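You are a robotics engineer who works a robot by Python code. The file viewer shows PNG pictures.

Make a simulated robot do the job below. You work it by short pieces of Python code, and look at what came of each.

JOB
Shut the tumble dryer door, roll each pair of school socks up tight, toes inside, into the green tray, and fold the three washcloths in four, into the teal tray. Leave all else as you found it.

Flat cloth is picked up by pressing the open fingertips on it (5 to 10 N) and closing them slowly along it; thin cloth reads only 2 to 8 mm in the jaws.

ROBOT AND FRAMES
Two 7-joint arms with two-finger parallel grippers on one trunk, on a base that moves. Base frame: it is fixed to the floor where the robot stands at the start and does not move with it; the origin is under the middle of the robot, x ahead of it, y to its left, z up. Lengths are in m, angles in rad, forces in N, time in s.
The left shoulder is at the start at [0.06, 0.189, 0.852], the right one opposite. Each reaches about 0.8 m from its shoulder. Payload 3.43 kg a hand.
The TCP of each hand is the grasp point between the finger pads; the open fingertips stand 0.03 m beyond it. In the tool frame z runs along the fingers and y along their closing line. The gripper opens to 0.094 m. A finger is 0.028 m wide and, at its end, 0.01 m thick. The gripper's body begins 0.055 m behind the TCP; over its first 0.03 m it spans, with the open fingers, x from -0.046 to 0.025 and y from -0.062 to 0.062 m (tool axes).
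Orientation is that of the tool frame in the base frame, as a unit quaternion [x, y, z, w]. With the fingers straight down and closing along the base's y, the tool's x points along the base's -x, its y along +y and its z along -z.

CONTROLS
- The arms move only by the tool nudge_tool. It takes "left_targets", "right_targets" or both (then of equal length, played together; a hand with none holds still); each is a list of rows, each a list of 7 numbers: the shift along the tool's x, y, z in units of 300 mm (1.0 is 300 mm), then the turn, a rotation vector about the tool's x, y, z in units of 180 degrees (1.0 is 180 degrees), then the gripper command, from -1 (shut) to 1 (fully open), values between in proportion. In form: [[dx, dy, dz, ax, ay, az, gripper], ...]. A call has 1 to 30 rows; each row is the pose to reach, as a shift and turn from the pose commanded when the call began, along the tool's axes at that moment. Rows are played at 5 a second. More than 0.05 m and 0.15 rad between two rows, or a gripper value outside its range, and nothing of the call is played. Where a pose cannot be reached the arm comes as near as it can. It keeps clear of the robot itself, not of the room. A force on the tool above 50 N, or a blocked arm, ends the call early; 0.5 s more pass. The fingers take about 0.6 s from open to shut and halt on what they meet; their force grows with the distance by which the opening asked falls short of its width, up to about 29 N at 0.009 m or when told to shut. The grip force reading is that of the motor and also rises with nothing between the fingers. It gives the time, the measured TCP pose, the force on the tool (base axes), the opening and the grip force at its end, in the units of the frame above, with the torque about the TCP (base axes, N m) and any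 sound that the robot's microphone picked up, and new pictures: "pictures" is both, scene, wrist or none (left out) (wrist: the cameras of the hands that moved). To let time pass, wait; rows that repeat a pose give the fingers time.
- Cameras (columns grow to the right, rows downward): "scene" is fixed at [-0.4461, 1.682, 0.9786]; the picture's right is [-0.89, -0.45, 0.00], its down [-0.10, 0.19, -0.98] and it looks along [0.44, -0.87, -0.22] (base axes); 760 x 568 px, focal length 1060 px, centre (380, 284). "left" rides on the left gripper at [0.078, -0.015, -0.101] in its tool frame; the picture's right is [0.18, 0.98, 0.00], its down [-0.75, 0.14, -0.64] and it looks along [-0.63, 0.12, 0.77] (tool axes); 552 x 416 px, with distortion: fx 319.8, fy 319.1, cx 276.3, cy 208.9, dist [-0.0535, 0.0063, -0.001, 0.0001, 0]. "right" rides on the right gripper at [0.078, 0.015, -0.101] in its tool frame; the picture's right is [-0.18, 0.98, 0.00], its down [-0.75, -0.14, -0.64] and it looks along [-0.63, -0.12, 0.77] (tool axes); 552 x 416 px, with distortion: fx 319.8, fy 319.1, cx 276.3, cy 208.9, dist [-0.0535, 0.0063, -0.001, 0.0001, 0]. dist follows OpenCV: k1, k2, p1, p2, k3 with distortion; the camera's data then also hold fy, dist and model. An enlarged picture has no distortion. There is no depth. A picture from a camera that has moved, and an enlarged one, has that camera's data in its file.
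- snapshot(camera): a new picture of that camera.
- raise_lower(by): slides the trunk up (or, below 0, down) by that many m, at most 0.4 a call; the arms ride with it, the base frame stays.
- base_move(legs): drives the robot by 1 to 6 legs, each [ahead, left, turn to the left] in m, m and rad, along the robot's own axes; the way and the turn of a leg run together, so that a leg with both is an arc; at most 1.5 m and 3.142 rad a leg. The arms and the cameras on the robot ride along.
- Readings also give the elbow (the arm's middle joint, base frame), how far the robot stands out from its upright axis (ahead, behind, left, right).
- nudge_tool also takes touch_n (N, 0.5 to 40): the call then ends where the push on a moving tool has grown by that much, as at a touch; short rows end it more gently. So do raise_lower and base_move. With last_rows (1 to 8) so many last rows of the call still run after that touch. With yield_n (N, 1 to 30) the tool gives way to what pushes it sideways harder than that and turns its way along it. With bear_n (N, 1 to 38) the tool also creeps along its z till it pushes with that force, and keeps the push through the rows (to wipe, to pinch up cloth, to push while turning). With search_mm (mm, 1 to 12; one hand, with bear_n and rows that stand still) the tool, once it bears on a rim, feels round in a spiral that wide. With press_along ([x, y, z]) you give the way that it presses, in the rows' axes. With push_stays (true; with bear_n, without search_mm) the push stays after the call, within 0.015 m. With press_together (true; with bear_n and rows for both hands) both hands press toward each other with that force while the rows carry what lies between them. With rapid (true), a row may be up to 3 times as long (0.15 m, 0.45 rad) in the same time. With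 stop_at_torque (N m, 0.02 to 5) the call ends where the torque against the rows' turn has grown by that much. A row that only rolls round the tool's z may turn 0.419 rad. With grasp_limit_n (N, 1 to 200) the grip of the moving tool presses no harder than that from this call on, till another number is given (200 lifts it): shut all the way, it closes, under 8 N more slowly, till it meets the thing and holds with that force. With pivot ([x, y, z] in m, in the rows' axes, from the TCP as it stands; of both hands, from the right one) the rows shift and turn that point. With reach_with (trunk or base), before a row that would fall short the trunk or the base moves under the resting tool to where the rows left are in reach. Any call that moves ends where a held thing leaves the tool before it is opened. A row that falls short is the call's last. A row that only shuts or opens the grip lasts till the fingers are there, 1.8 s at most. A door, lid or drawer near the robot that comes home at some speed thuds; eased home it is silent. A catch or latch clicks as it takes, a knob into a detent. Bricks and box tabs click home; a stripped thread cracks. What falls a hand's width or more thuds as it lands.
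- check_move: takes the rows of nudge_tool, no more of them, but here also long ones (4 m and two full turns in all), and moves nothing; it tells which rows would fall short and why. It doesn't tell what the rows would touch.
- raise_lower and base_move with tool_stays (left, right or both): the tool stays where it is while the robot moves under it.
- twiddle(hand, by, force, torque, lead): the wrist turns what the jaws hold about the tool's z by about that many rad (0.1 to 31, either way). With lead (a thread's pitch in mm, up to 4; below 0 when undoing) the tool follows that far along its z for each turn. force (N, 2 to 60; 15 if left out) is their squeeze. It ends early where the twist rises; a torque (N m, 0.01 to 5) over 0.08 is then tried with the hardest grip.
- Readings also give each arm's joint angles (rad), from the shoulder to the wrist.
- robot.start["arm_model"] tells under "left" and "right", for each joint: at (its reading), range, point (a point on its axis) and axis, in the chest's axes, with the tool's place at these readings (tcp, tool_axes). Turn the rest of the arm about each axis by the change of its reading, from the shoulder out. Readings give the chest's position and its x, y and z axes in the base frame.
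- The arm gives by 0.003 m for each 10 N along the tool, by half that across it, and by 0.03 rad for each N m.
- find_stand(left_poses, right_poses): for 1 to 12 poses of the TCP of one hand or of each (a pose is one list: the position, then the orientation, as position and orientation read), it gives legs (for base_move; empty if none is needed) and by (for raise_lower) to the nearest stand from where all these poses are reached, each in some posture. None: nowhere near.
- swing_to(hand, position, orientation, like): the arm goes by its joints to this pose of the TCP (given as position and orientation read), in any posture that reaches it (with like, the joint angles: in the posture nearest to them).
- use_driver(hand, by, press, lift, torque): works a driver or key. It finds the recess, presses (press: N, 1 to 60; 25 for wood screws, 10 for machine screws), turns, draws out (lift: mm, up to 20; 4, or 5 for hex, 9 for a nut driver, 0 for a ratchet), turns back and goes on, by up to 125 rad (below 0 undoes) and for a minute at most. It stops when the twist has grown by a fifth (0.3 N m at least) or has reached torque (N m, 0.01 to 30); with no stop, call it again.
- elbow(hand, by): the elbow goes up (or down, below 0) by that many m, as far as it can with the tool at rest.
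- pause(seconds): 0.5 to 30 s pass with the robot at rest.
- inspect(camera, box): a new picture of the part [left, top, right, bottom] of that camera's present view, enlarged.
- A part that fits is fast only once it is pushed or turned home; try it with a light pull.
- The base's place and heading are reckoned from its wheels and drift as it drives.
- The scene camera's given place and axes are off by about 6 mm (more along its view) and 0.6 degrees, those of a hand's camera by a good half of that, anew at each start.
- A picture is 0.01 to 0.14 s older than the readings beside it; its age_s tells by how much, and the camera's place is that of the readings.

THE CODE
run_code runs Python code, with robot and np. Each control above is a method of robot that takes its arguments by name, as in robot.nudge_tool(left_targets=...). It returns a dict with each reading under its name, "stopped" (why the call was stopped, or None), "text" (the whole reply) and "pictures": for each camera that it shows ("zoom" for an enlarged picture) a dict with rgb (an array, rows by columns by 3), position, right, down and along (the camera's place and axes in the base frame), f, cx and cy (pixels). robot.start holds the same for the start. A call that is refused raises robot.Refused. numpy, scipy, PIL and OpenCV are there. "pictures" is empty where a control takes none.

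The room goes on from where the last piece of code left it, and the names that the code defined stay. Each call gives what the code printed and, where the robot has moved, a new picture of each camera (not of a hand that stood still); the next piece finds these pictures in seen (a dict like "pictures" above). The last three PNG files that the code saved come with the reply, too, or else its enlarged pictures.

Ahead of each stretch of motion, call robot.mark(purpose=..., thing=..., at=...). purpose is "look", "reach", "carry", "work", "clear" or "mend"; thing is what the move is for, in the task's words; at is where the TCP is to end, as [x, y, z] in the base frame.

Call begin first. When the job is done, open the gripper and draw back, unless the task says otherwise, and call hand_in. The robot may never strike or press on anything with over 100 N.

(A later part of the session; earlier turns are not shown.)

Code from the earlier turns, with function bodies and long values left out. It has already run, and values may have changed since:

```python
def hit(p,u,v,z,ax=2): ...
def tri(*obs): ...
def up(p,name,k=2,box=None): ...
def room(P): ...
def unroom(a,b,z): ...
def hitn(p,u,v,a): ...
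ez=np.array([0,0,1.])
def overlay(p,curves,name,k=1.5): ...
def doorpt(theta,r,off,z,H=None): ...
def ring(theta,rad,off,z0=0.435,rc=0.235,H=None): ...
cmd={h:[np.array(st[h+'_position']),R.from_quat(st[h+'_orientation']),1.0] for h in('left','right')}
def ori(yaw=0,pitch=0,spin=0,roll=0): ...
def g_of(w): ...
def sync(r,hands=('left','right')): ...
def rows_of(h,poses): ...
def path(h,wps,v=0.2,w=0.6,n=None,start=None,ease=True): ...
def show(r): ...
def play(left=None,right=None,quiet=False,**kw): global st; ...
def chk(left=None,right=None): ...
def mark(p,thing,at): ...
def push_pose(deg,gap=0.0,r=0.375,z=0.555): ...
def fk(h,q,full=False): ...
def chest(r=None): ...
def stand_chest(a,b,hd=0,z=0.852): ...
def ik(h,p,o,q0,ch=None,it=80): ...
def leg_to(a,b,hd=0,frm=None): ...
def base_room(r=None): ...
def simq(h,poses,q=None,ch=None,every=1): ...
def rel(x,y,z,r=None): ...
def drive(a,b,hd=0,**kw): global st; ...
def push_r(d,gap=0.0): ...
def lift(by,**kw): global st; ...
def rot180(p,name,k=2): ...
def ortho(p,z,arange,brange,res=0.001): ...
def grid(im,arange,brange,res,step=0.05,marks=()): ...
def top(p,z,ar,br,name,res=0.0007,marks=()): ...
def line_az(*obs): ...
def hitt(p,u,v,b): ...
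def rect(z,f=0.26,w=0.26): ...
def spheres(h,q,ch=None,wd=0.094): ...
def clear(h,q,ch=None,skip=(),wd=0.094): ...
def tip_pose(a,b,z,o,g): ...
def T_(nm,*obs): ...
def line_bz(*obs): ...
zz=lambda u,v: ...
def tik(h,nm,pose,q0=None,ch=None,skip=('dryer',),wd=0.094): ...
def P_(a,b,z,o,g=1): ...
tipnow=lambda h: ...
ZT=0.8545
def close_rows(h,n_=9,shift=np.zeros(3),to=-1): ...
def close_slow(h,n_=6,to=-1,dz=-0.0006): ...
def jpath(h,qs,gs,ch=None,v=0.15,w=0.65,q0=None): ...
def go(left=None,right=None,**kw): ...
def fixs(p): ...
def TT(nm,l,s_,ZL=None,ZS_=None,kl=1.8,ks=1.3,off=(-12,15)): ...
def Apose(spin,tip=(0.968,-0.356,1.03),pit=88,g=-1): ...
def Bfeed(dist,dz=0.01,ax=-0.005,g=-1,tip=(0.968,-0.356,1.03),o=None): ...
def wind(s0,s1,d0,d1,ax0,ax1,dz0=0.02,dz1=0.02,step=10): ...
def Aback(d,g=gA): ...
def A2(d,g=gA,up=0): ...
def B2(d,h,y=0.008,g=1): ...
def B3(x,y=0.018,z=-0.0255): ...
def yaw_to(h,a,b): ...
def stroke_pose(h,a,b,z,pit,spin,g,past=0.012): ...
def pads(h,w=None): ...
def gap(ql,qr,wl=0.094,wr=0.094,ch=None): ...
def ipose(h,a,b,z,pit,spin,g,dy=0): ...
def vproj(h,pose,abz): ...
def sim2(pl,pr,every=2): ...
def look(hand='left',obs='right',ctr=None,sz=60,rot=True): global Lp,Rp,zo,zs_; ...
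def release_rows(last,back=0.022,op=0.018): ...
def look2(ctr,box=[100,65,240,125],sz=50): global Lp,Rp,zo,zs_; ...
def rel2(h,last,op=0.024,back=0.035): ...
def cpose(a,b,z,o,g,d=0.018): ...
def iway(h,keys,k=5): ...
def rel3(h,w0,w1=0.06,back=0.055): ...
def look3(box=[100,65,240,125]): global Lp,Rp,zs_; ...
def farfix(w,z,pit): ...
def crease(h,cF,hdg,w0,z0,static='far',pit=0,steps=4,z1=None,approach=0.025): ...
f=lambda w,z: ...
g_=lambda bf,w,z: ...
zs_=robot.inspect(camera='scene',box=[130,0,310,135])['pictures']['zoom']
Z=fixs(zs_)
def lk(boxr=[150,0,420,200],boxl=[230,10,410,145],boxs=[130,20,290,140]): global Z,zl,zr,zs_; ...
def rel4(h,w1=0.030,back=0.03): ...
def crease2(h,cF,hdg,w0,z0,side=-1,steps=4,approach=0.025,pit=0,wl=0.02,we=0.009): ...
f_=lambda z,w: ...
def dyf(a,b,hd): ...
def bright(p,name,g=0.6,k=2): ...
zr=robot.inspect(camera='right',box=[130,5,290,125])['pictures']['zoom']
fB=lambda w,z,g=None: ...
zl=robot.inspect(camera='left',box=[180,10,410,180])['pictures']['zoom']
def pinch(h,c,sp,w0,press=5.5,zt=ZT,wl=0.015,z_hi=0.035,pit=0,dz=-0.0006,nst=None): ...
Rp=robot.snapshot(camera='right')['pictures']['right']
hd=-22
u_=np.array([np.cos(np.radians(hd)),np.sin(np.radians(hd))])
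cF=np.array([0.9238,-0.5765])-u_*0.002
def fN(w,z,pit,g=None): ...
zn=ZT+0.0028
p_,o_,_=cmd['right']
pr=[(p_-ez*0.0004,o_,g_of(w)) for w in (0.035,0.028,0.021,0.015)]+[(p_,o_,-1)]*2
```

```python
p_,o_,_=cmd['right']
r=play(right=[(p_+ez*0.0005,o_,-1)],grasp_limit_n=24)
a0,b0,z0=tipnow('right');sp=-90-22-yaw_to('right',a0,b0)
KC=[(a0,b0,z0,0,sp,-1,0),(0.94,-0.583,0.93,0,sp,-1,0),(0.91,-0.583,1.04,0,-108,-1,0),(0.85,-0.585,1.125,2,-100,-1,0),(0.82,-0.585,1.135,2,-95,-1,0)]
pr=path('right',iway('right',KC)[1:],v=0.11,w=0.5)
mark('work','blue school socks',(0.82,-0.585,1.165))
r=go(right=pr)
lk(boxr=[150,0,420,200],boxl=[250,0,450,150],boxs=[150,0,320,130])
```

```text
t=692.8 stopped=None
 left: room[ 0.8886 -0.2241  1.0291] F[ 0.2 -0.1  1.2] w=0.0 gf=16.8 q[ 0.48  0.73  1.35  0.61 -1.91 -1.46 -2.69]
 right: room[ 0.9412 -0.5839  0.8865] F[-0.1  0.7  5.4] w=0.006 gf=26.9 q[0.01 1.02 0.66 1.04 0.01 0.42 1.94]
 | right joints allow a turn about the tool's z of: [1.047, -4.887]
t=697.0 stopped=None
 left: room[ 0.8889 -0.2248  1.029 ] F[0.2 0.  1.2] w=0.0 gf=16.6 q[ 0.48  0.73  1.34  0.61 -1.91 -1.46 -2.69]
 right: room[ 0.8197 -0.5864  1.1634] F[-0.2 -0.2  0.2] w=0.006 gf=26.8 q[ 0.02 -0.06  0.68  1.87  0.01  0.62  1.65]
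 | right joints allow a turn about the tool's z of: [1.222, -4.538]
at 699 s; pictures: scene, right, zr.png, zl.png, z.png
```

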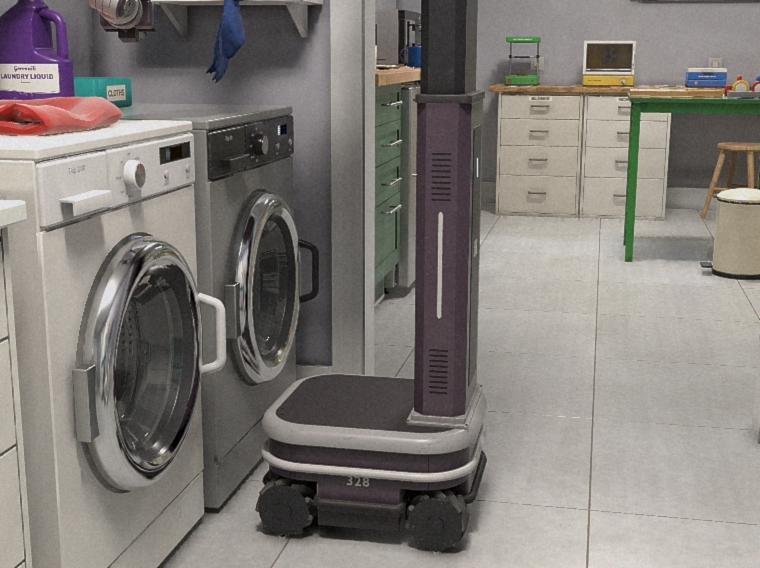

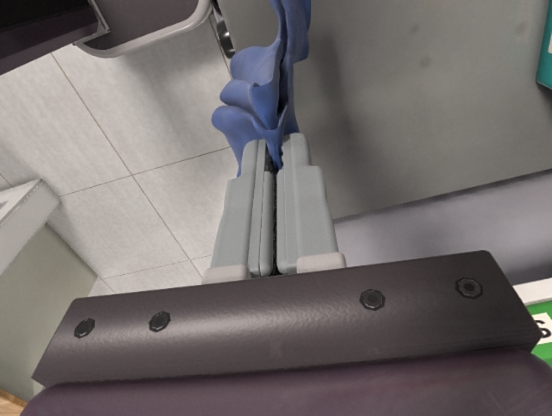

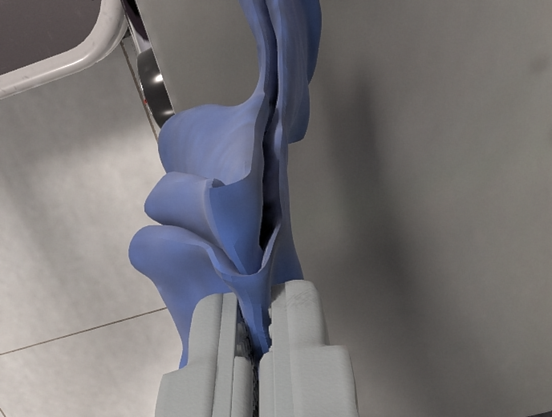

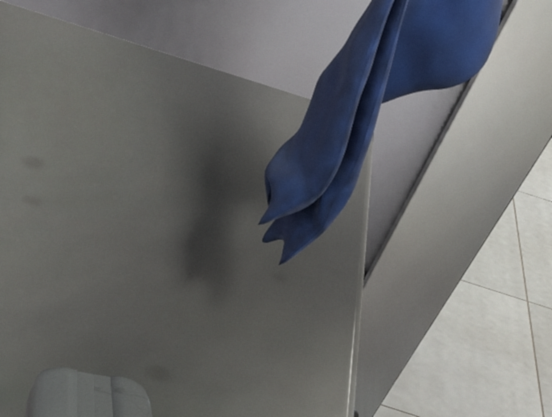

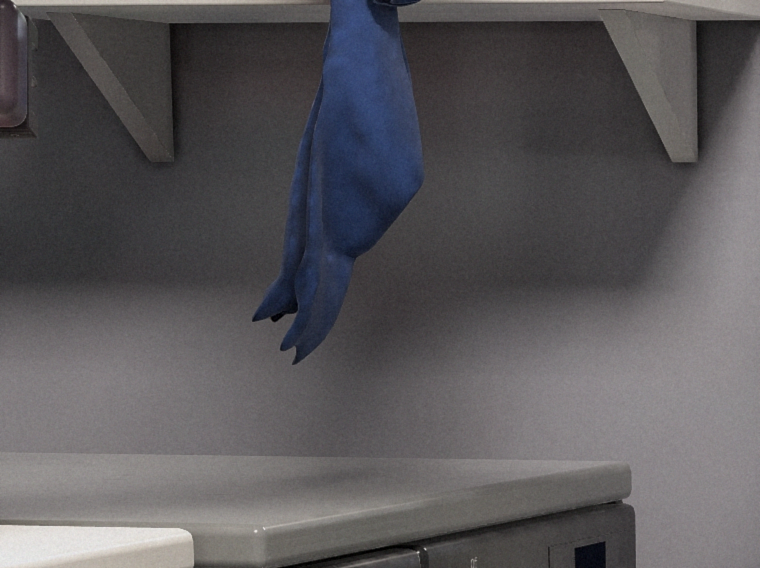

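```python
T_('near lo',(Z,294,365),(zl,279,265))
T_('near hi',(Z,281,350),(zl,263,241))
T_('far',(Z,252,321),(zl,259,224))
T_('heel',(Z,423,181),(zl,484,62))
print(tipnow('right'))
```

```text
near lo [ 0.8418 -0.5139  0.9173] [0.002 0.002]
near hi [ 0.8516 -0.5195  0.9238] [0.0033 0.0033]
far [ 0.8586 -0.5017  0.9393] [0.0018 0.0018]
heel [ 0.7899 -0.5665  1.0051] [0.005 0.005]
[ 0.8206 -0.5863  1.1334]
at 699 s; pictures: none, as the robot has not moved
```

```python
a0,b0,z0=tipnow('right')
KC=[(a0,b0,z0,2,-95,-1,0),(0.83,-0.56,1.125,1,-10,-1,0),(0.835,-0.532,1.10,0,70,-1,0),(0.84,-0.528,1.068,0,82,-1,0),(0.87,-0.528,1.04,0,80,-1,0),(0.95,-0.528,0.975,5,76,-1,0),(1.03,-0.53,0.895,16,70,-1,0)]
W_=iway('right',KC)
p1=path('right',W_[1:11],v=0.1,w=0.7)
p2=path('right',W_[11:],v=0.08,w=0.5,start=p1[-1])
print(len(p1),len(p2));sim2([tuple(cmd['left'])]*(len(p1)+len(p2)),p1+p2,5)
```

```text
28 22
0 [ 0.47  0.74  1.33  0.6  -1.92 -1.47 -2.69] 0.0 [ 0.01 -0.06  0.68  1.86 -0.    0.62  1.58] 0.0 (0.258, 'up1', 'up1') {} {}
5 [ 0.47  0.74  1.33  0.6  -1.92 -1.47 -2.69] 0.0 [-0.01 -0.04  0.68  1.85  0.    0.63  1.17] 0.0 (0.258, 'up1', 'up1') {} {}
10 [ 0.47  0.74  1.33  0.6  -1.92 -1.47 -2.69] 0.0 [-0.04 -0.02  0.68  1.83  0.    0.63  0.6 ] 0.0 (0.258, 'up1', 'up1') {} {}
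15 [ 0.47  0.74  1.33  0.6  -1.92 -1.47 -2.69] 0.0 [-0.08  0.01  0.68  1.81  0.    0.63 -0.05] 0.0 (0.258, 'up1', 'up1') {} {}
20 [ 0.47  0.74  1.33  0.6  -1.92 -1.47 -2.69] 0.0 [-0.12  0.04  0.69  1.79  0.    0.62 -0.64] 0.0 (0.258, 'up1', 'up1') {} {}
25 [ 0.47  0.74  1.33  0.6  -1.92 -1.47 -2.69] 0.0 [-0.14  0.07  0.7   1.77  0.    0.6  -1.08] 0.0 (0.258, 'up1', 'up1') {} {}
30 [ 0.47  0.74  1.33  0.6  -1.92 -1.47 -2.69] 0.0 [-0.16  0.13  0.73  1.74  0.    0.54 -1.4 ] 0.0 (0.258, 'up1', 'up1') {} {}
35 [ 0.47  0.74  1.33  0.6  -1.92 -1.47 -2.69] 0.0 [-0.14  0.36  0.73  1.54  0.    0.5  -1.39] 0.0 (0.243, 'fing', 'body') {} {}
40 [ 0.47  0.74  1.33  0.6  -1.92 -1.47 -2.69] 0.0 [-0.12  0.64  0.69  1.29  0.    0.44 -1.33] 0.0 (0.231, 'fing', 'body') {} {}
45 [ 0.47  0.74  1.33  0.6  -1.92 -1.47 -2.69] 0.0 [-0.11  0.87  0.65  1.08  0.    0.34 -1.27] 0.0 (0.239, 'fing', 'body') {} {}
49 [ 0.47  0.74  1.33  0.6  -1.92 -1.47 -2.69] 0.0 [-0.1   1.01  0.63  0.97  0.    0.26 -1.23] 0.0 (0.244, 'fing', 'body') {} {}
at 699 s; pictures: none, as the robot has not moved
```

```python
mark('work','blue school socks',(1.022,-0.53,0.924))
pr=path('right',W_[1:21],v=0.09,w=0.7)
k_=len(pr)//2
r=go(right=pr[:k_],quiet=True)
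if r is not None and not r['stopped']: r=go(right=pr[k_:])
lk(boxr=[150,0,420,200],boxl=[250,0,450,150],boxs=[150,10,310,130])
```

```text
t=707.8 stopped=None
 left: room[ 0.8885 -0.2245  1.0291] F[ 0.3 -0.2  1.3] w=0.0 gf=16.3 q[ 0.48  0.73  1.35  0.61 -1.91 -1.46 -2.69]
 right: room[ 0.8707 -0.5301  1.0684] F[-0.2  0.1  0.2] w=0.0054 gf=25.6 q[-0.14  0.32  0.73  1.59  0.01  0.5  -1.42]
 | right joints allow a turn about the tool's z of: [4.363, -1.571]
at 708 s; pictures: scene, right, zr.png, zl.png, z.png
```

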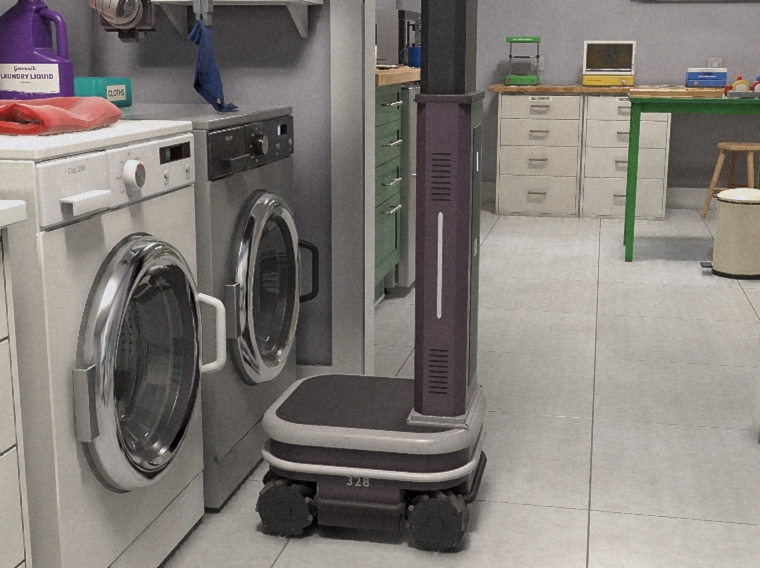

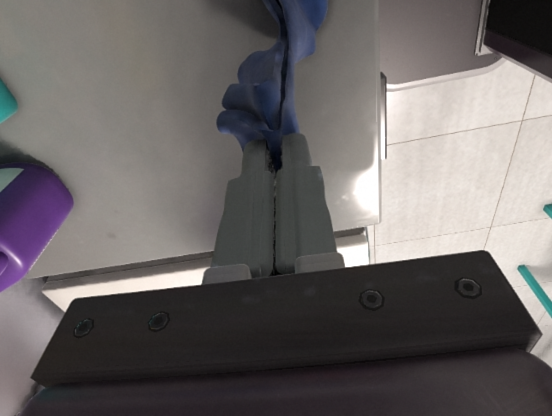

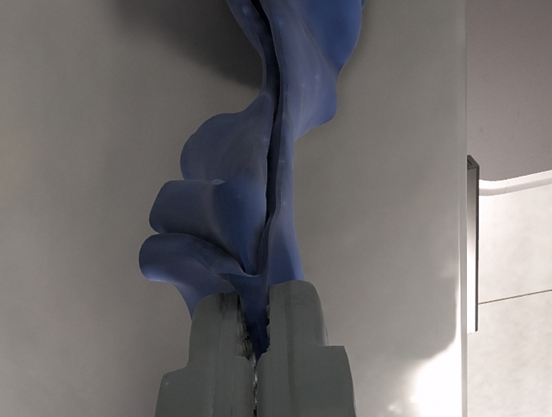

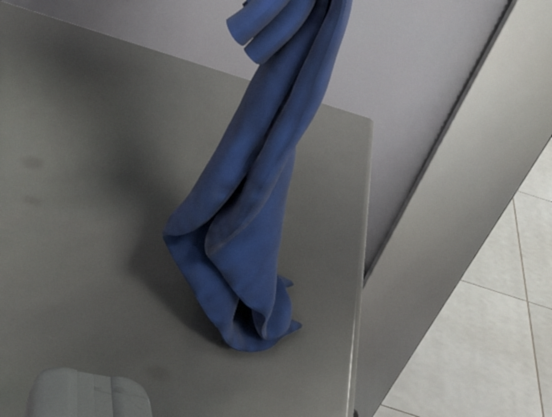

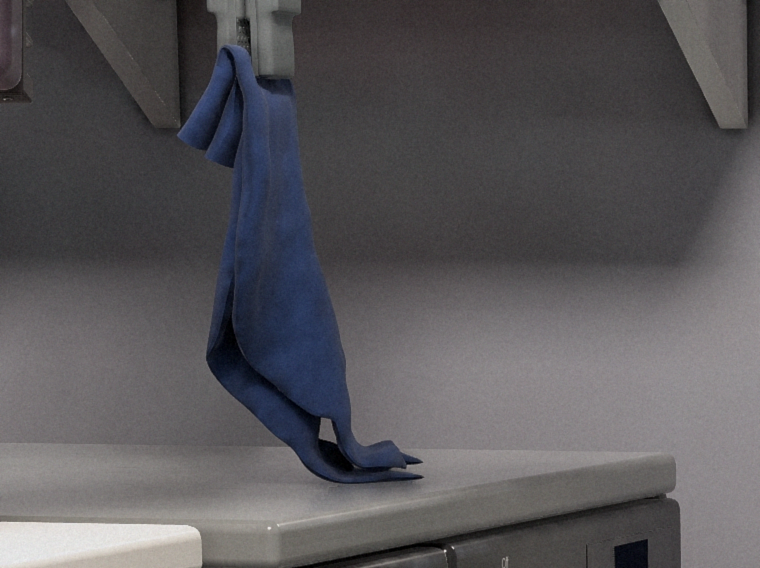

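```python
KC=[(0.87,-0.528,1.04,0,80,-1,0),(0.95,-0.528,0.98,5,76,-1,0),(1.025,-0.53,0.895,16,70,-1,0)]
pr=path('right',iway('right',KC)[1:],v=0.08,w=0.5)
r=go(right=pr)
lk(boxr=[0,0,552,416],boxl=[160,0,440,210],boxs=[130,50,290,135])
```

```text
t=711.6 stopped=None
 left: room[ 0.8886 -0.2245  1.029 ] F[ 0.3 -0.1  1.2] w=0.0 gf=16.2 q[ 0.48  0.72  1.35  0.61 -1.91 -1.46 -2.69]
 right: room[ 1.0168 -0.5325  0.9214] F[-1.2 -0.1 -0.3] w=0.0054 gf=24.5 q[-0.09  0.99  0.63  1.    0.03  0.24 -1.25]
 | right joints allow a turn about the tool's z of: [4.189, -1.745]
at 712 s; pictures: scene, right, zr.png, zl.png, z.png
```

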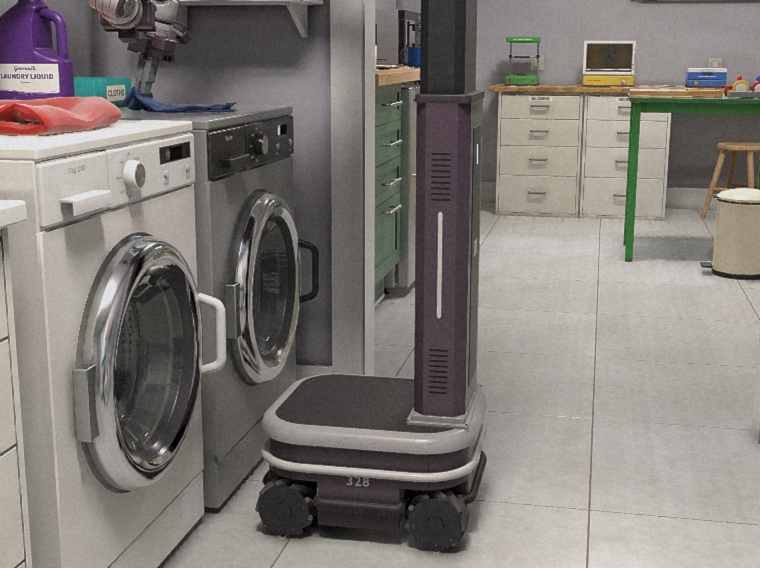

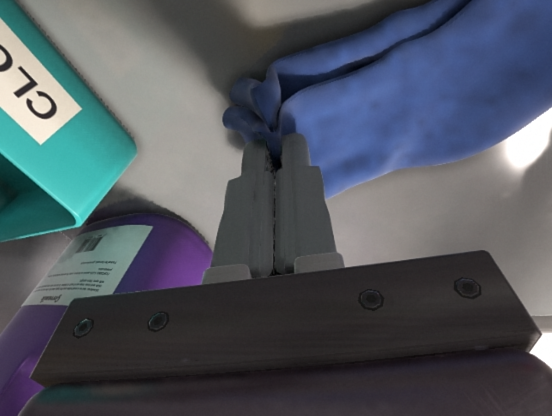

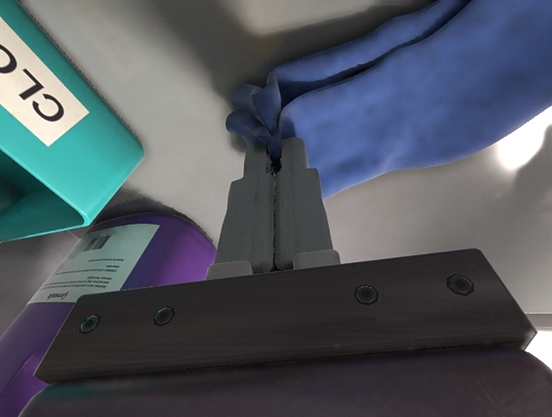

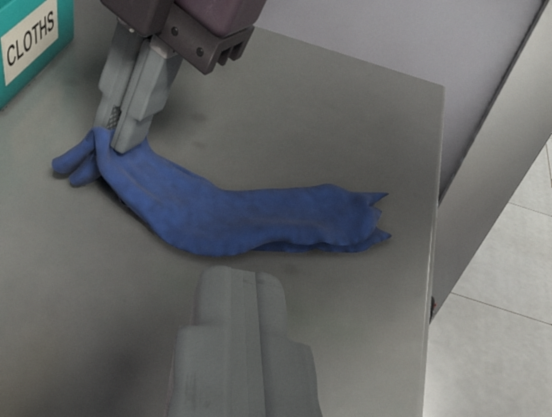

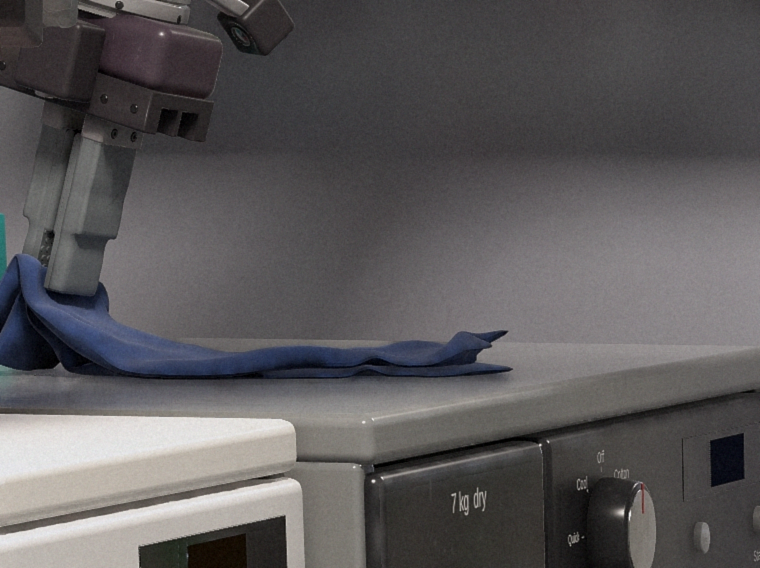

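```python
a0,b0,z0=tipnow('right');G=g_of(0.046)
print(room(hit(zl,390,237,ZT+0.003)),room(hit(zl,385,195,ZT+0.008)))
pr=[ipose('right',a0+0.002,b0,z0+0.001,16,70,g_of(0.016)),ipose('right',a0+0.005,b0,z0+0.004,16,70,g_of(0.03))]
kr=[(a0+0.005,b0,z0+0.004,16,70,g_of(0.03),0),(a0,b0,z0+0.04,13,73,G,0),(0.93,-0.535,0.945,5,85,G,0),(0.855,-0.54,0.915,0,95,G,0)]
pr+=path('right',iway('right',kr)[1:],v=0.13,w=0.6,start=pr[-1])
mark('reach','blue school socks',(0.855,-0.54,0.885))
r=go(right=pr,grasp_limit_n=200)
Rp=robot.snapshot(camera='right')['pictures']['right']
top(Rp,ZT+0.004,(0.77,0.99),(-0.63,-0.43),'tr.png',0.0003)
zl=robot.inspect(camera='left',box=[280,70,400,160])['pictures']['zoom'];bright(zl,'zl.png',0.7,1)
z2=robot.inspect(camera='scene',box=[180,80,260,125])['pictures']['zoom'];bright(z2,'z.png',0.7,1)
```

```text
[ 0.8147 -0.5592  0.8575] [ 0.8255 -0.6043  0.8625]
t=714.7 stopped=None
 left: room[ 0.8886 -0.2245  1.029 ] F[0.1 0.1 1.3] w=0.0 gf=16.9 q[ 0.48  0.73  1.35  0.61 -1.91 -1.46 -2.69]
 right: room[ 0.8549 -0.5414  0.9439] F[-0.4 -0.1  0.8] w=0.0456 gf=0.0 q[-0.11  0.62  0.85  1.45  0.03  0.22 -1.69]
 | right joints allow a turn about the tool's z of: [4.712, -1.222]
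at 715 s; pictures: scene, right, tr.png, zl.png, z.png
```

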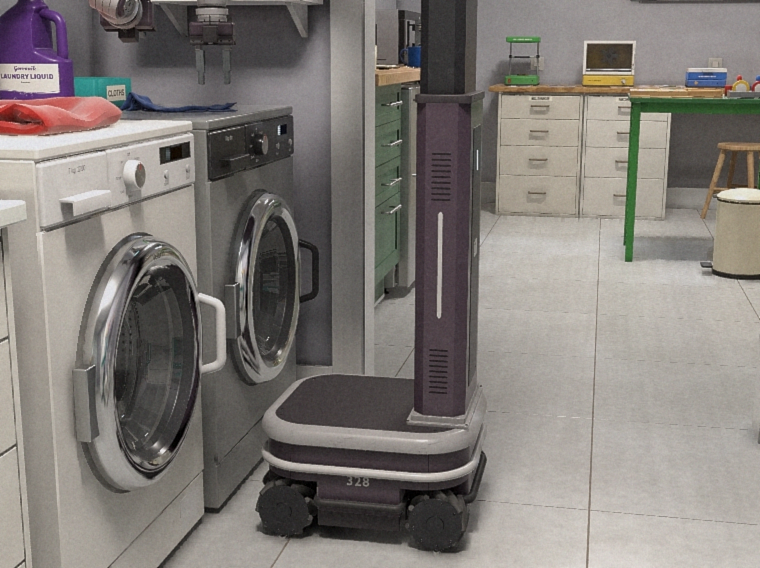

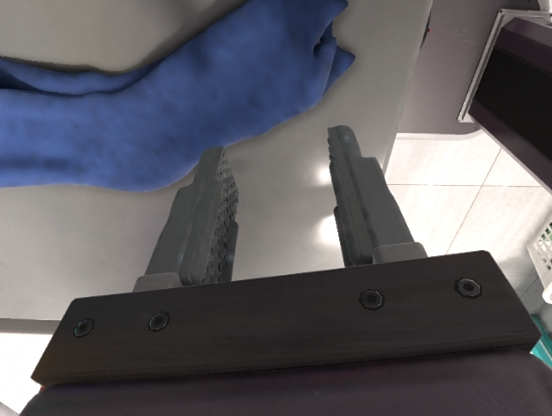

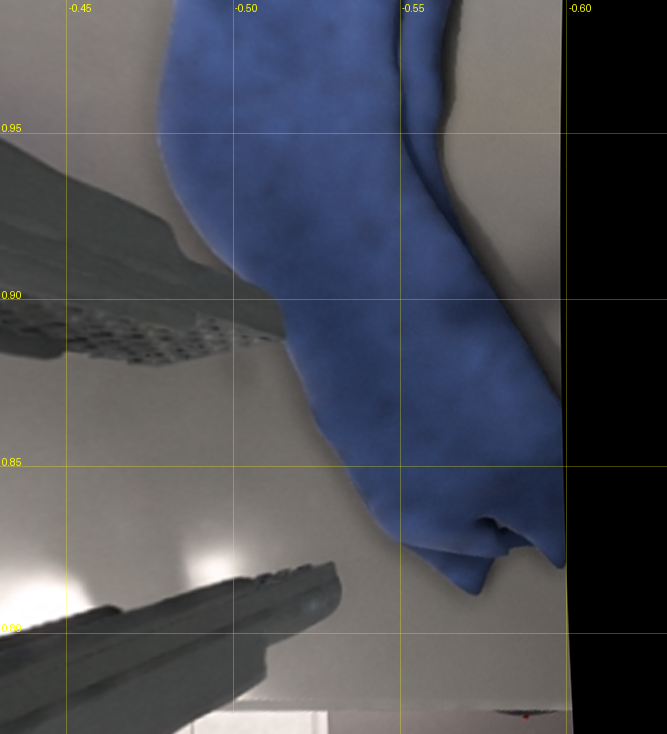

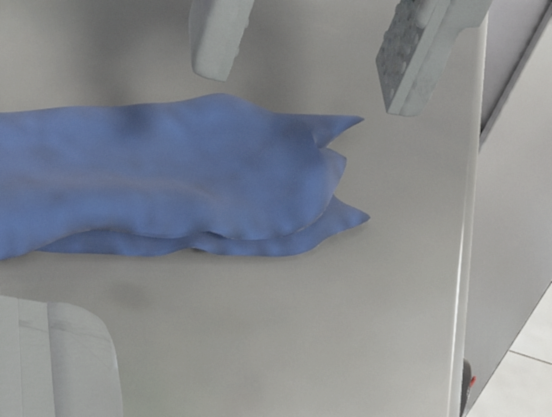

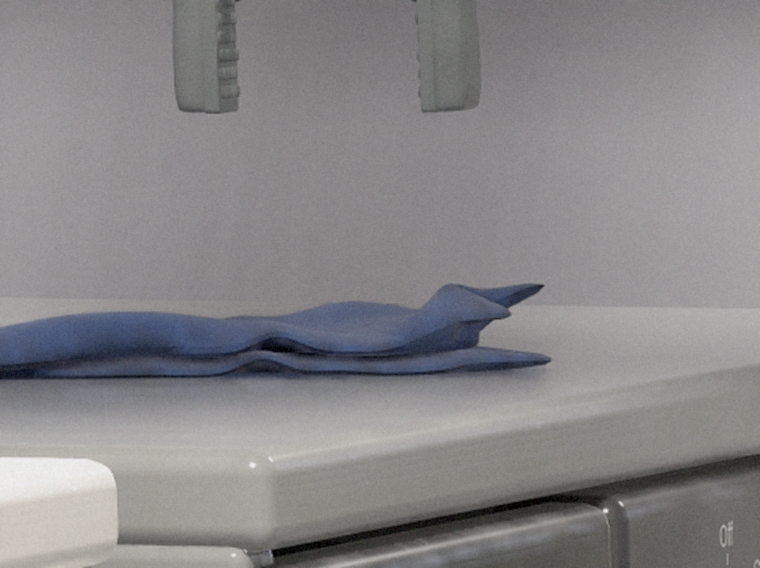

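```python
def pinch(h,c,sp,w0,press=5.5,zt=ZT,wl=0.015,z_hi=0.035,pit=0,dz=-0.0006,nst=None,lim=24,zmax=None):
    G=g_of(w0)
    pr=path(h,[ipose(h,*c,zt+z_hi,pit,sp,G),ipose(h,*c,zt+0.012,pit,sp,G)],v=0.09)
    r=go(**{h:pr},quiet=True)
    if r is None: return
    r=play(**{h:[ipose(h,*c,z_,pit,sp,G) for z_ in np.arange(zt+0.010,zt-0.008,-0.002)]},touch_n=press,quiet=True)
    print('touch',tipnow(h),r[h+'_force'],bool(r['stopped']))
    if zmax and tipnow(h)[2]>zmax: print('touched too high');return r
    p_,o_,_=cmd[h];nst=nst or max(2,int(round((w0-wl)/0.0075)))
    pr=[(p_+ez*dz*(i+1)/nst,o_,g_of(w)) for i,w in enumerate(np.linspace(w0,wl,nst+1)[1:])]
    play(**{h:pr},quiet=True)
    return play(**{h:[(pr[-1][0]+ez*0.0005,o_,-1)]*2},grasp_limit_n=lim)
cT=(0.854,-0.569);sp=90+20-yaw_to('right',*cT)
r=pinch('right',cT,sp,0.045,zmax=ZT+0.005)
lk(boxr=[170,40,390,205],boxl=[280,70,400,160],boxs=[185,80,255,125])
```

```text
touch [ 0.8538 -0.57    0.8566] [-0.2, -0.7, 2.6] True
t=725.2 stopped=None
 left: room[ 0.8886 -0.2247  1.0291] F[0.1 0.1 1.3] w=0.0 gf=15.9 q[ 0.48  0.73  1.35  0.61 -1.91 -1.46 -2.69]
 right: room[ 0.8539 -0.5701  0.8864] F[-0.3 -0.3  3.7] w=0.006 gf=24.8 q[-0.03  0.81  0.86  1.31  0.02  0.16 -1.91]
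 | right joints allow a turn about the tool's z of: [6.283, -1.047]
at 725 s; pictures: scene, right, zr.png, zl.png, z.png
```

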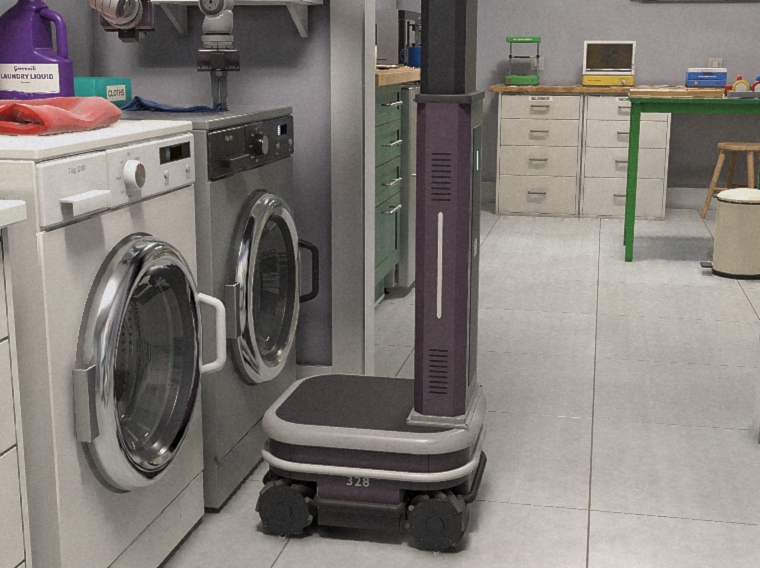

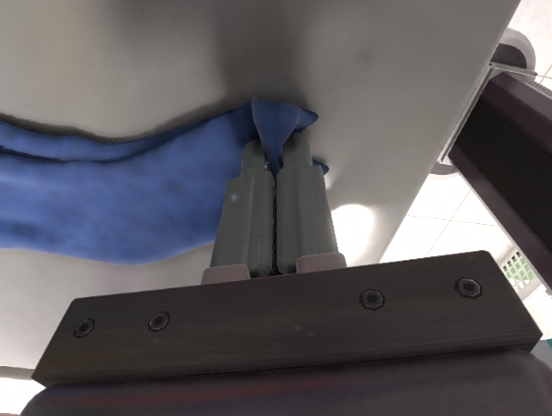

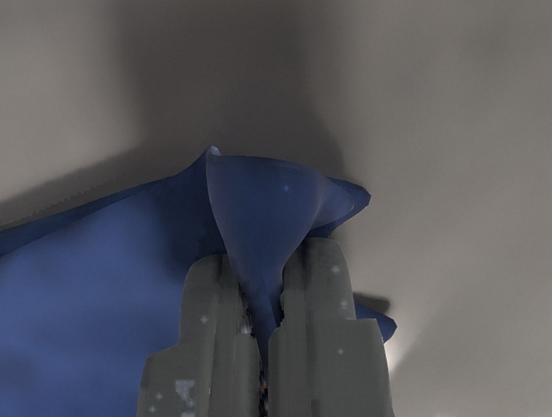

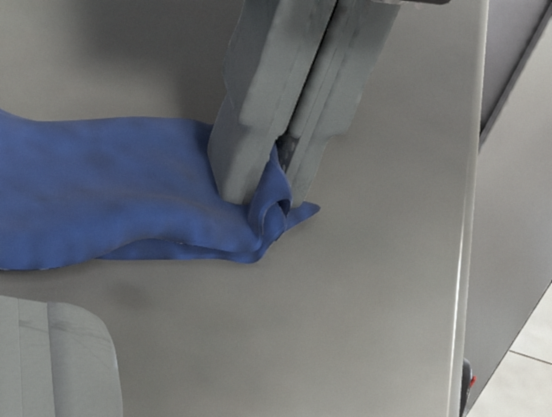

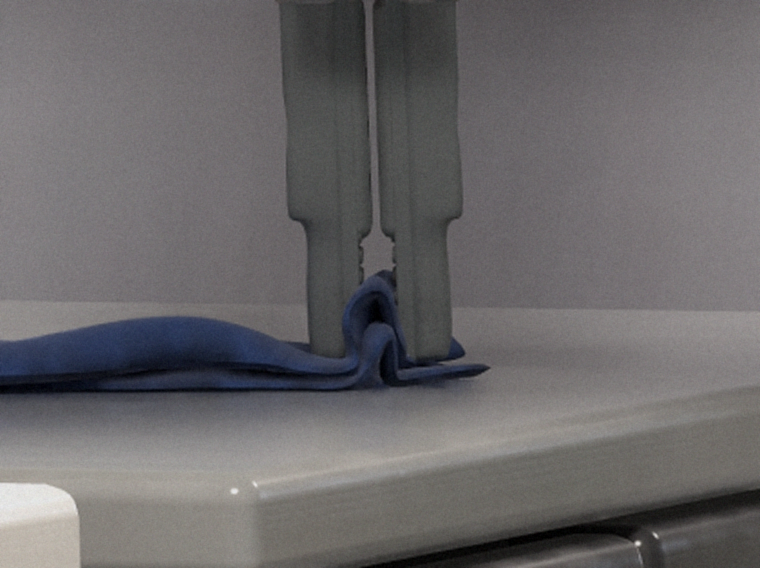

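```python
a0,b0,z0=tipnow('right')
kr=[(a0,b0,z0,0,sp,-1,0),(0.87,-0.565,0.92,0,sp,-1,0),(0.87,-0.56,1.02,0,98,-1,0),(0.84,-0.557,1.10,1,88,-1,0),(0.81,-0.555,1.13,2,78,-1,0)]
pr=path('right',iway('right',kr)[1:],v=0.10,w=0.6)
mark('work','blue school socks',(0.81,-0.555,1.16))
r=go(right=pr)
lk(boxr=[150,0,420,200],boxl=[250,0,450,150],boxs=[150,0,320,130])
```

```text
t=729.2 stopped=None
 left: room[ 0.8881 -0.2245  1.0291] F[ 0.2 -0.1  1.3] w=0.0 gf=17.2 q[ 0.48  0.73  1.34  0.61 -1.91 -1.47 -2.69]
 right: room[ 0.8078 -0.5545  1.159 ] F[-0.6 -0.3  0.1] w=0.006 gf=24.7 q[-0.1  -0.07  0.67  1.92 -0.01  0.59 -1.35]
 | right joints allow a turn about the tool's z of: [4.363, -1.571]
at 732 s; pictures: scene, right, zr.png, zl.png, z.png
```

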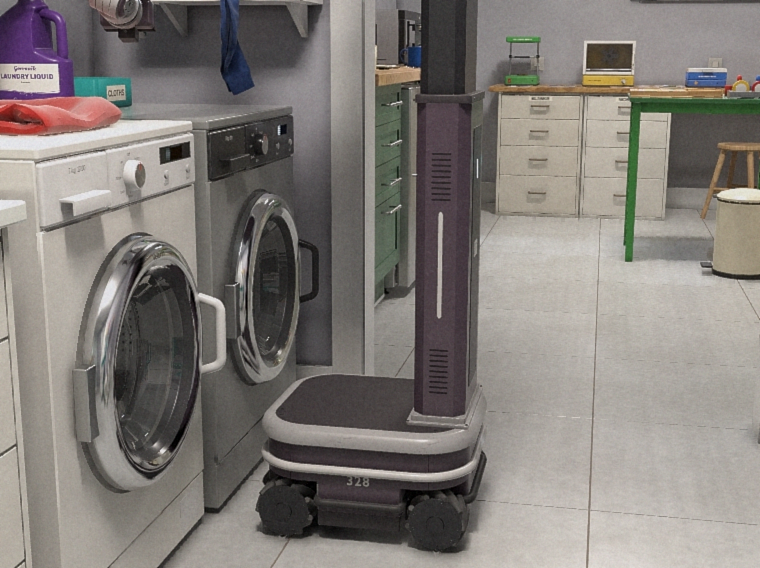

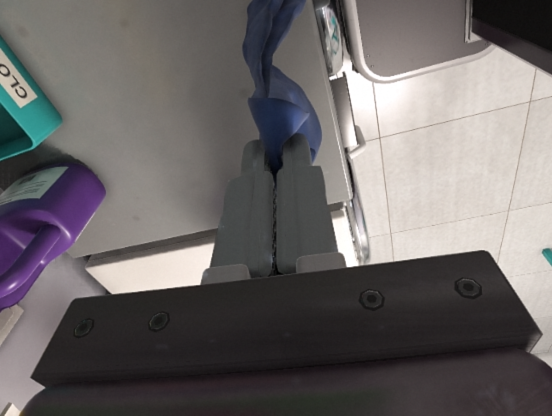

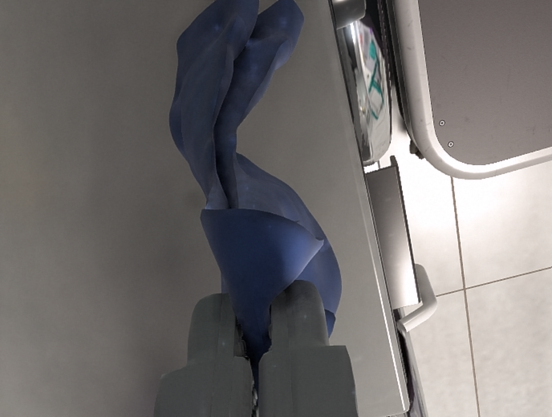

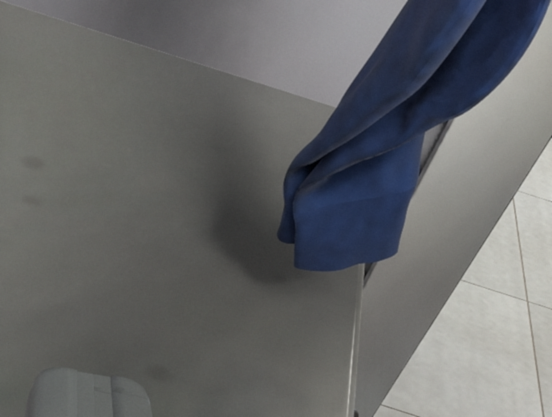

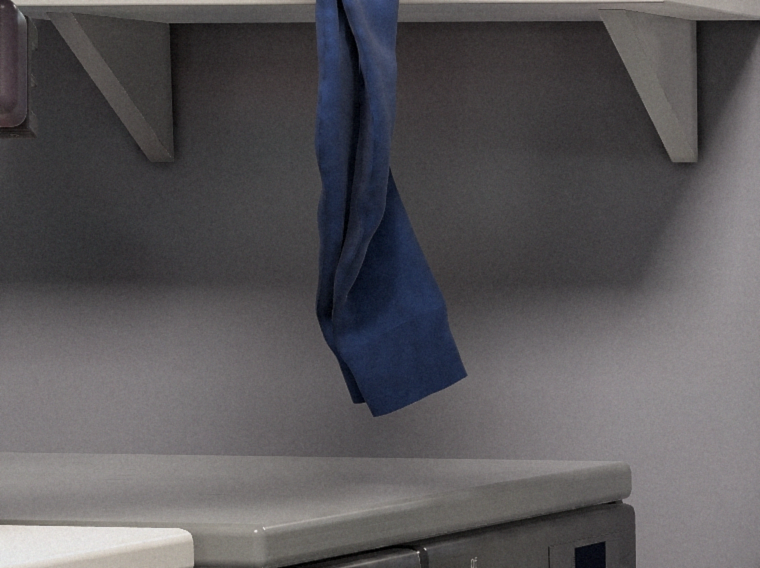

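```python
T_('cl',(Z,374,417),(zl,296,268));T_('cr',(Z,467,376),(zl,397,257))
a0,b0,z0=tipnow('right')
kr=[(a0,b0,z0,2,78,-1,0),(0.768,-0.557,1.128,2,98,-1,0),(0.745,-0.56,1.10,2,113,-1,0),(0.748,-0.562,1.055,5,111,-1,0),(0.80,-0.566,1.012,18,100,-1,0),(0.90,-0.572,0.965,34,92,-1,0),(1.0,-0.578,0.915,47,90,-1,0)]
pr=path('right',iway('right',kr)[1:],v=0.10,w=0.5)
sim2([tuple(cmd['left'])]*len(pr),pr,4)
mark('work','blue school socks',(0.978,-0.578,0.935))
r=go(right=pr)
lk(boxr=[0,0,552,416],boxl=[180,0,420,180],boxs=[130,50,290,135])
```

```text
cl [ 0.8236 -0.5729  0.8872] [0.0054 0.0054]
cr [ 0.7761 -0.5819  0.9068] [0.0065 0.0065]
0 [ 0.47  0.74  1.33  0.6  -1.91 -1.47 -2.68] 0.0 [-0.09 -0.08  0.68  1.94  0.    0.58 -1.42] 0.0 (0.258, 'up1', 'up1') {} {}
4 [ 0.47  0.74  1.33  0.6  -1.91 -1.47 -2.68] 0.0 [-0.1  -0.18  0.7   2.05  0.    0.54 -1.68] 0.0 (0.258, 'up1', 'up1') {} {}
8 [ 0.47  0.74  1.33  0.6  -1.91 -1.47 -2.68] 0.0 [-0.09 -0.19  0.79  2.12  0.    0.38 -1.98] 0.0 (0.258, 'up1', 'up1') {} {}
12 [ 0.47  0.74  1.33  0.6  -1.91 -1.47 -2.68] 0.0 [-0.06 -0.08  1.05  2.   -0.02 -0.07 -1.79] 0.0 (0.258, 'up1', 'up1') {} {}
16 [ 0.47  0.74  1.33  0.6  -1.91 -1.47 -2.68] 0.0 [-0.03  0.13  1.19  1.73 -0.01 -0.4  -1.64] 0.0 (0.258, 'up1', 'up1') {} {}
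20 [ 0.47  0.74  1.33  0.6  -1.91 -1.47 -2.68] 0.0 [-0.02  0.38  1.22  1.45 -0.01 -0.57 -1.59] 0.0 (0.258, 'up1', 'up1') {} {}
24 [ 0.47  0.74  1.33  0.6  -1.91 -1.47 -2.68] 0.0 [-0.01  0.6   1.2   1.22 -0.   -0.64 -1.57] 0.0 (0.258, 'up1', 'up1') {} {}
26 [ 0.47  0.74  1.33  0.6  -1.91 -1.47 -2.68] 0.0 [-0.01  0.7   1.17  1.12 -0.   -0.66 -1.57] 0.0 (0.258, 'up1', 'up1') {} {}
t=737.5 stopped=None
 left: room[ 0.8884 -0.2246  1.029 ] F[0.1 0.1 1.4] w=0.0 gf=16.5 q[ 0.48  0.73  1.35  0.61 -1.91 -1.46 -2.69]
 right: room[ 0.9779 -0.5781  0.9345] F[-2.1 -0.1 -0.2] w=0.0057 gf=23.5 q[-0.01  0.71  1.14  1.16  0.01 -0.68 -1.58]
 | right joints allow a turn about the tool's z of: [4.538, -1.396]
at 737 s; pictures: scene, right, zr.png, zl.png, z.png
```

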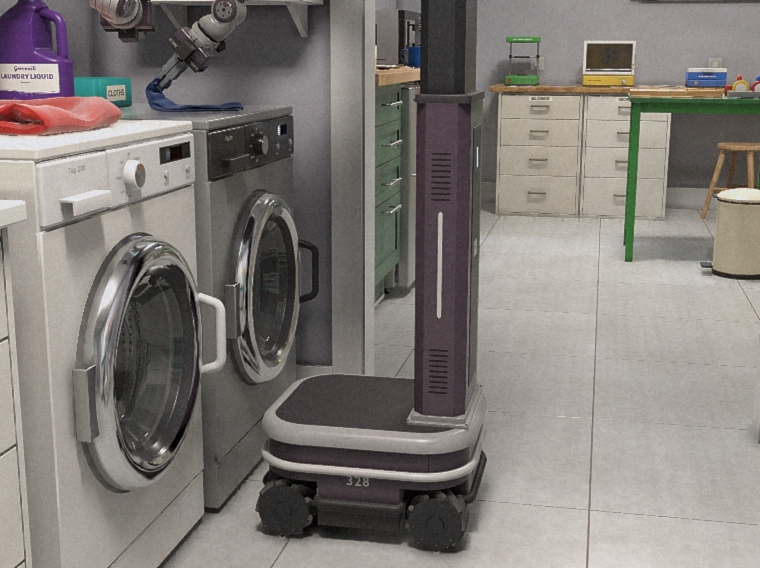

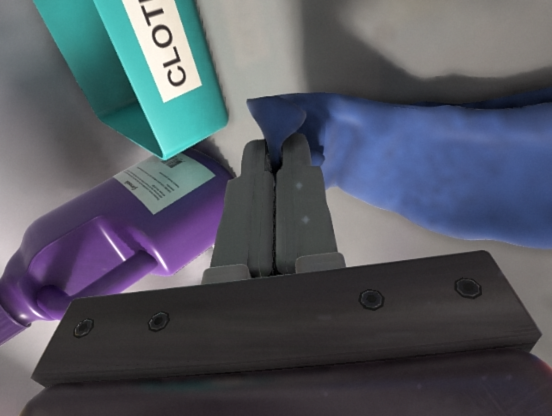

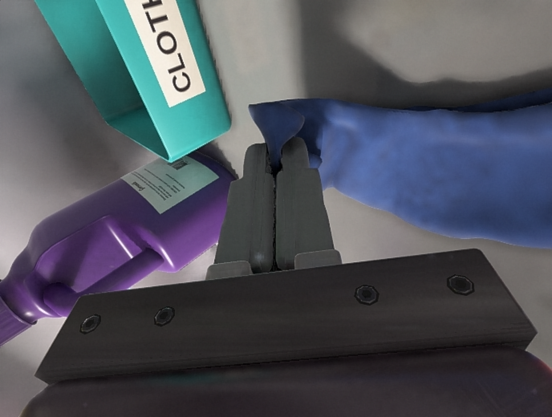

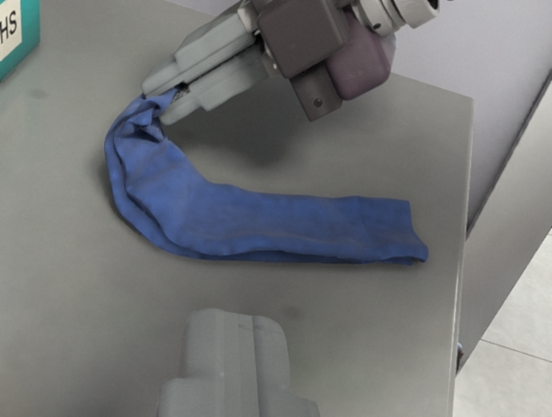

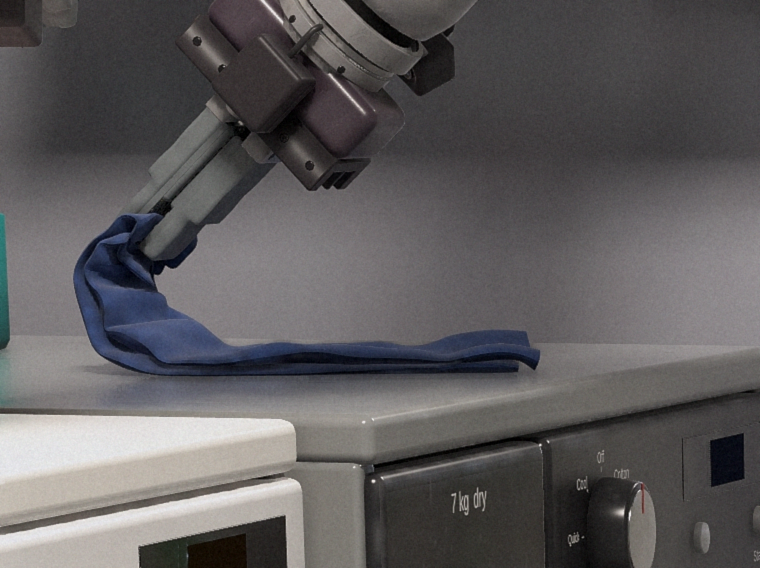

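```python
Rp=robot.snapshot(camera='right')['pictures']['right'];Lp=robot.snapshot(camera='left')['pictures']['left']
top(Rp,ZT+0.005,(0.78,1.08),(-0.68,-0.46),'tr.png',0.0004)
top(Lp,ZT+0.005,(0.78,1.08),(-0.68,-0.46),'tl.png',0.0004)
z2=robot.inspect(camera='scene',box=[130,70,210,125])['pictures']['zoom'];bright(z2,'z.png',0.65,1)
```

```text
at 737 s; pictures: tr.png, tl.png, z.png
```

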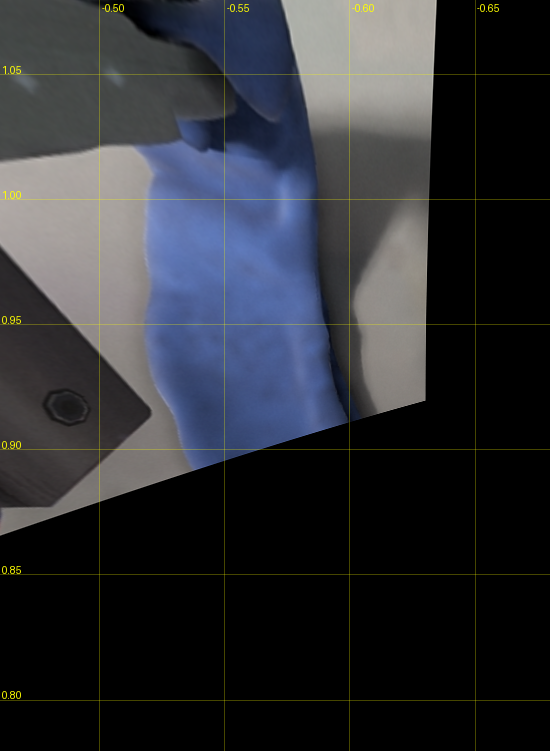

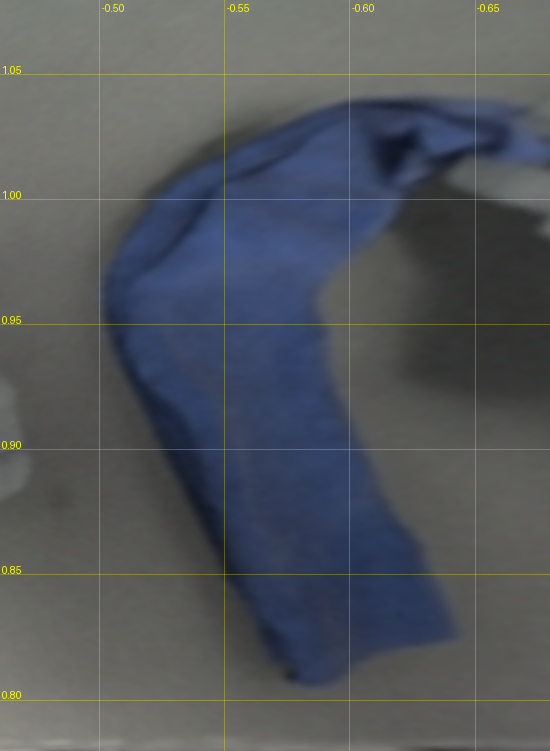

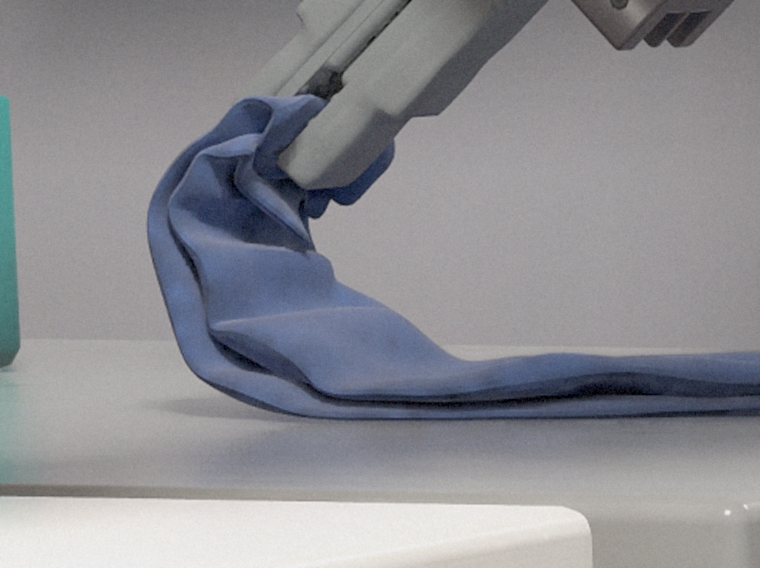

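```python
a0,b0,z0=tipnow('right')
kr=[(a0,b0,z0,47,90,-1,0),(1.022,-0.574,0.899,53,90,-1,-9),(1.028,-0.570,0.885,57,90,-1,-14),(1.016,-0.565,0.882,59,90,-1,-15),(1.003,-0.560,0.881,60,90,-1,-15)]
pr=path('right',iway('right',kr)[1:],v=0.035,w=0.35)
mark('work','blue school socks',(0.967,-0.55,0.89))
r=go(right=pr)
def lkb(boxr=[130,0,400,200],boxl=[200,30,340,135],boxs=[135,70,215,125],g=0.65):
    lk(boxr,boxl,boxs);bright(zr,'zr.png',g,1);bright(zl,'zl.png',g,1);bright(zs_,'z.png',g,1)
lkb(boxl=[185,40,325,145],boxs=[125,70,205,125])
```

```text
t=740.3 stopped=None
 left: room[ 0.8885 -0.2244  1.029 ] F[0.2 0.  1.3] w=0.0 gf=17.2 q[ 0.48  0.73  1.35  0.61 -1.91 -1.46 -2.69]
 right: room[ 0.9777 -0.5545  0.8955] F[-2.2 -0.3 -0.4] w=0.0057 gf=24.2 q[-0.22  1.    1.13  0.95  0.45 -0.99 -1.6 ]
 | right joints allow a turn about the tool's z of: [4.712, -1.396]
at 740 s; pictures: scene, right, zr.png, zl.png, z.png
```

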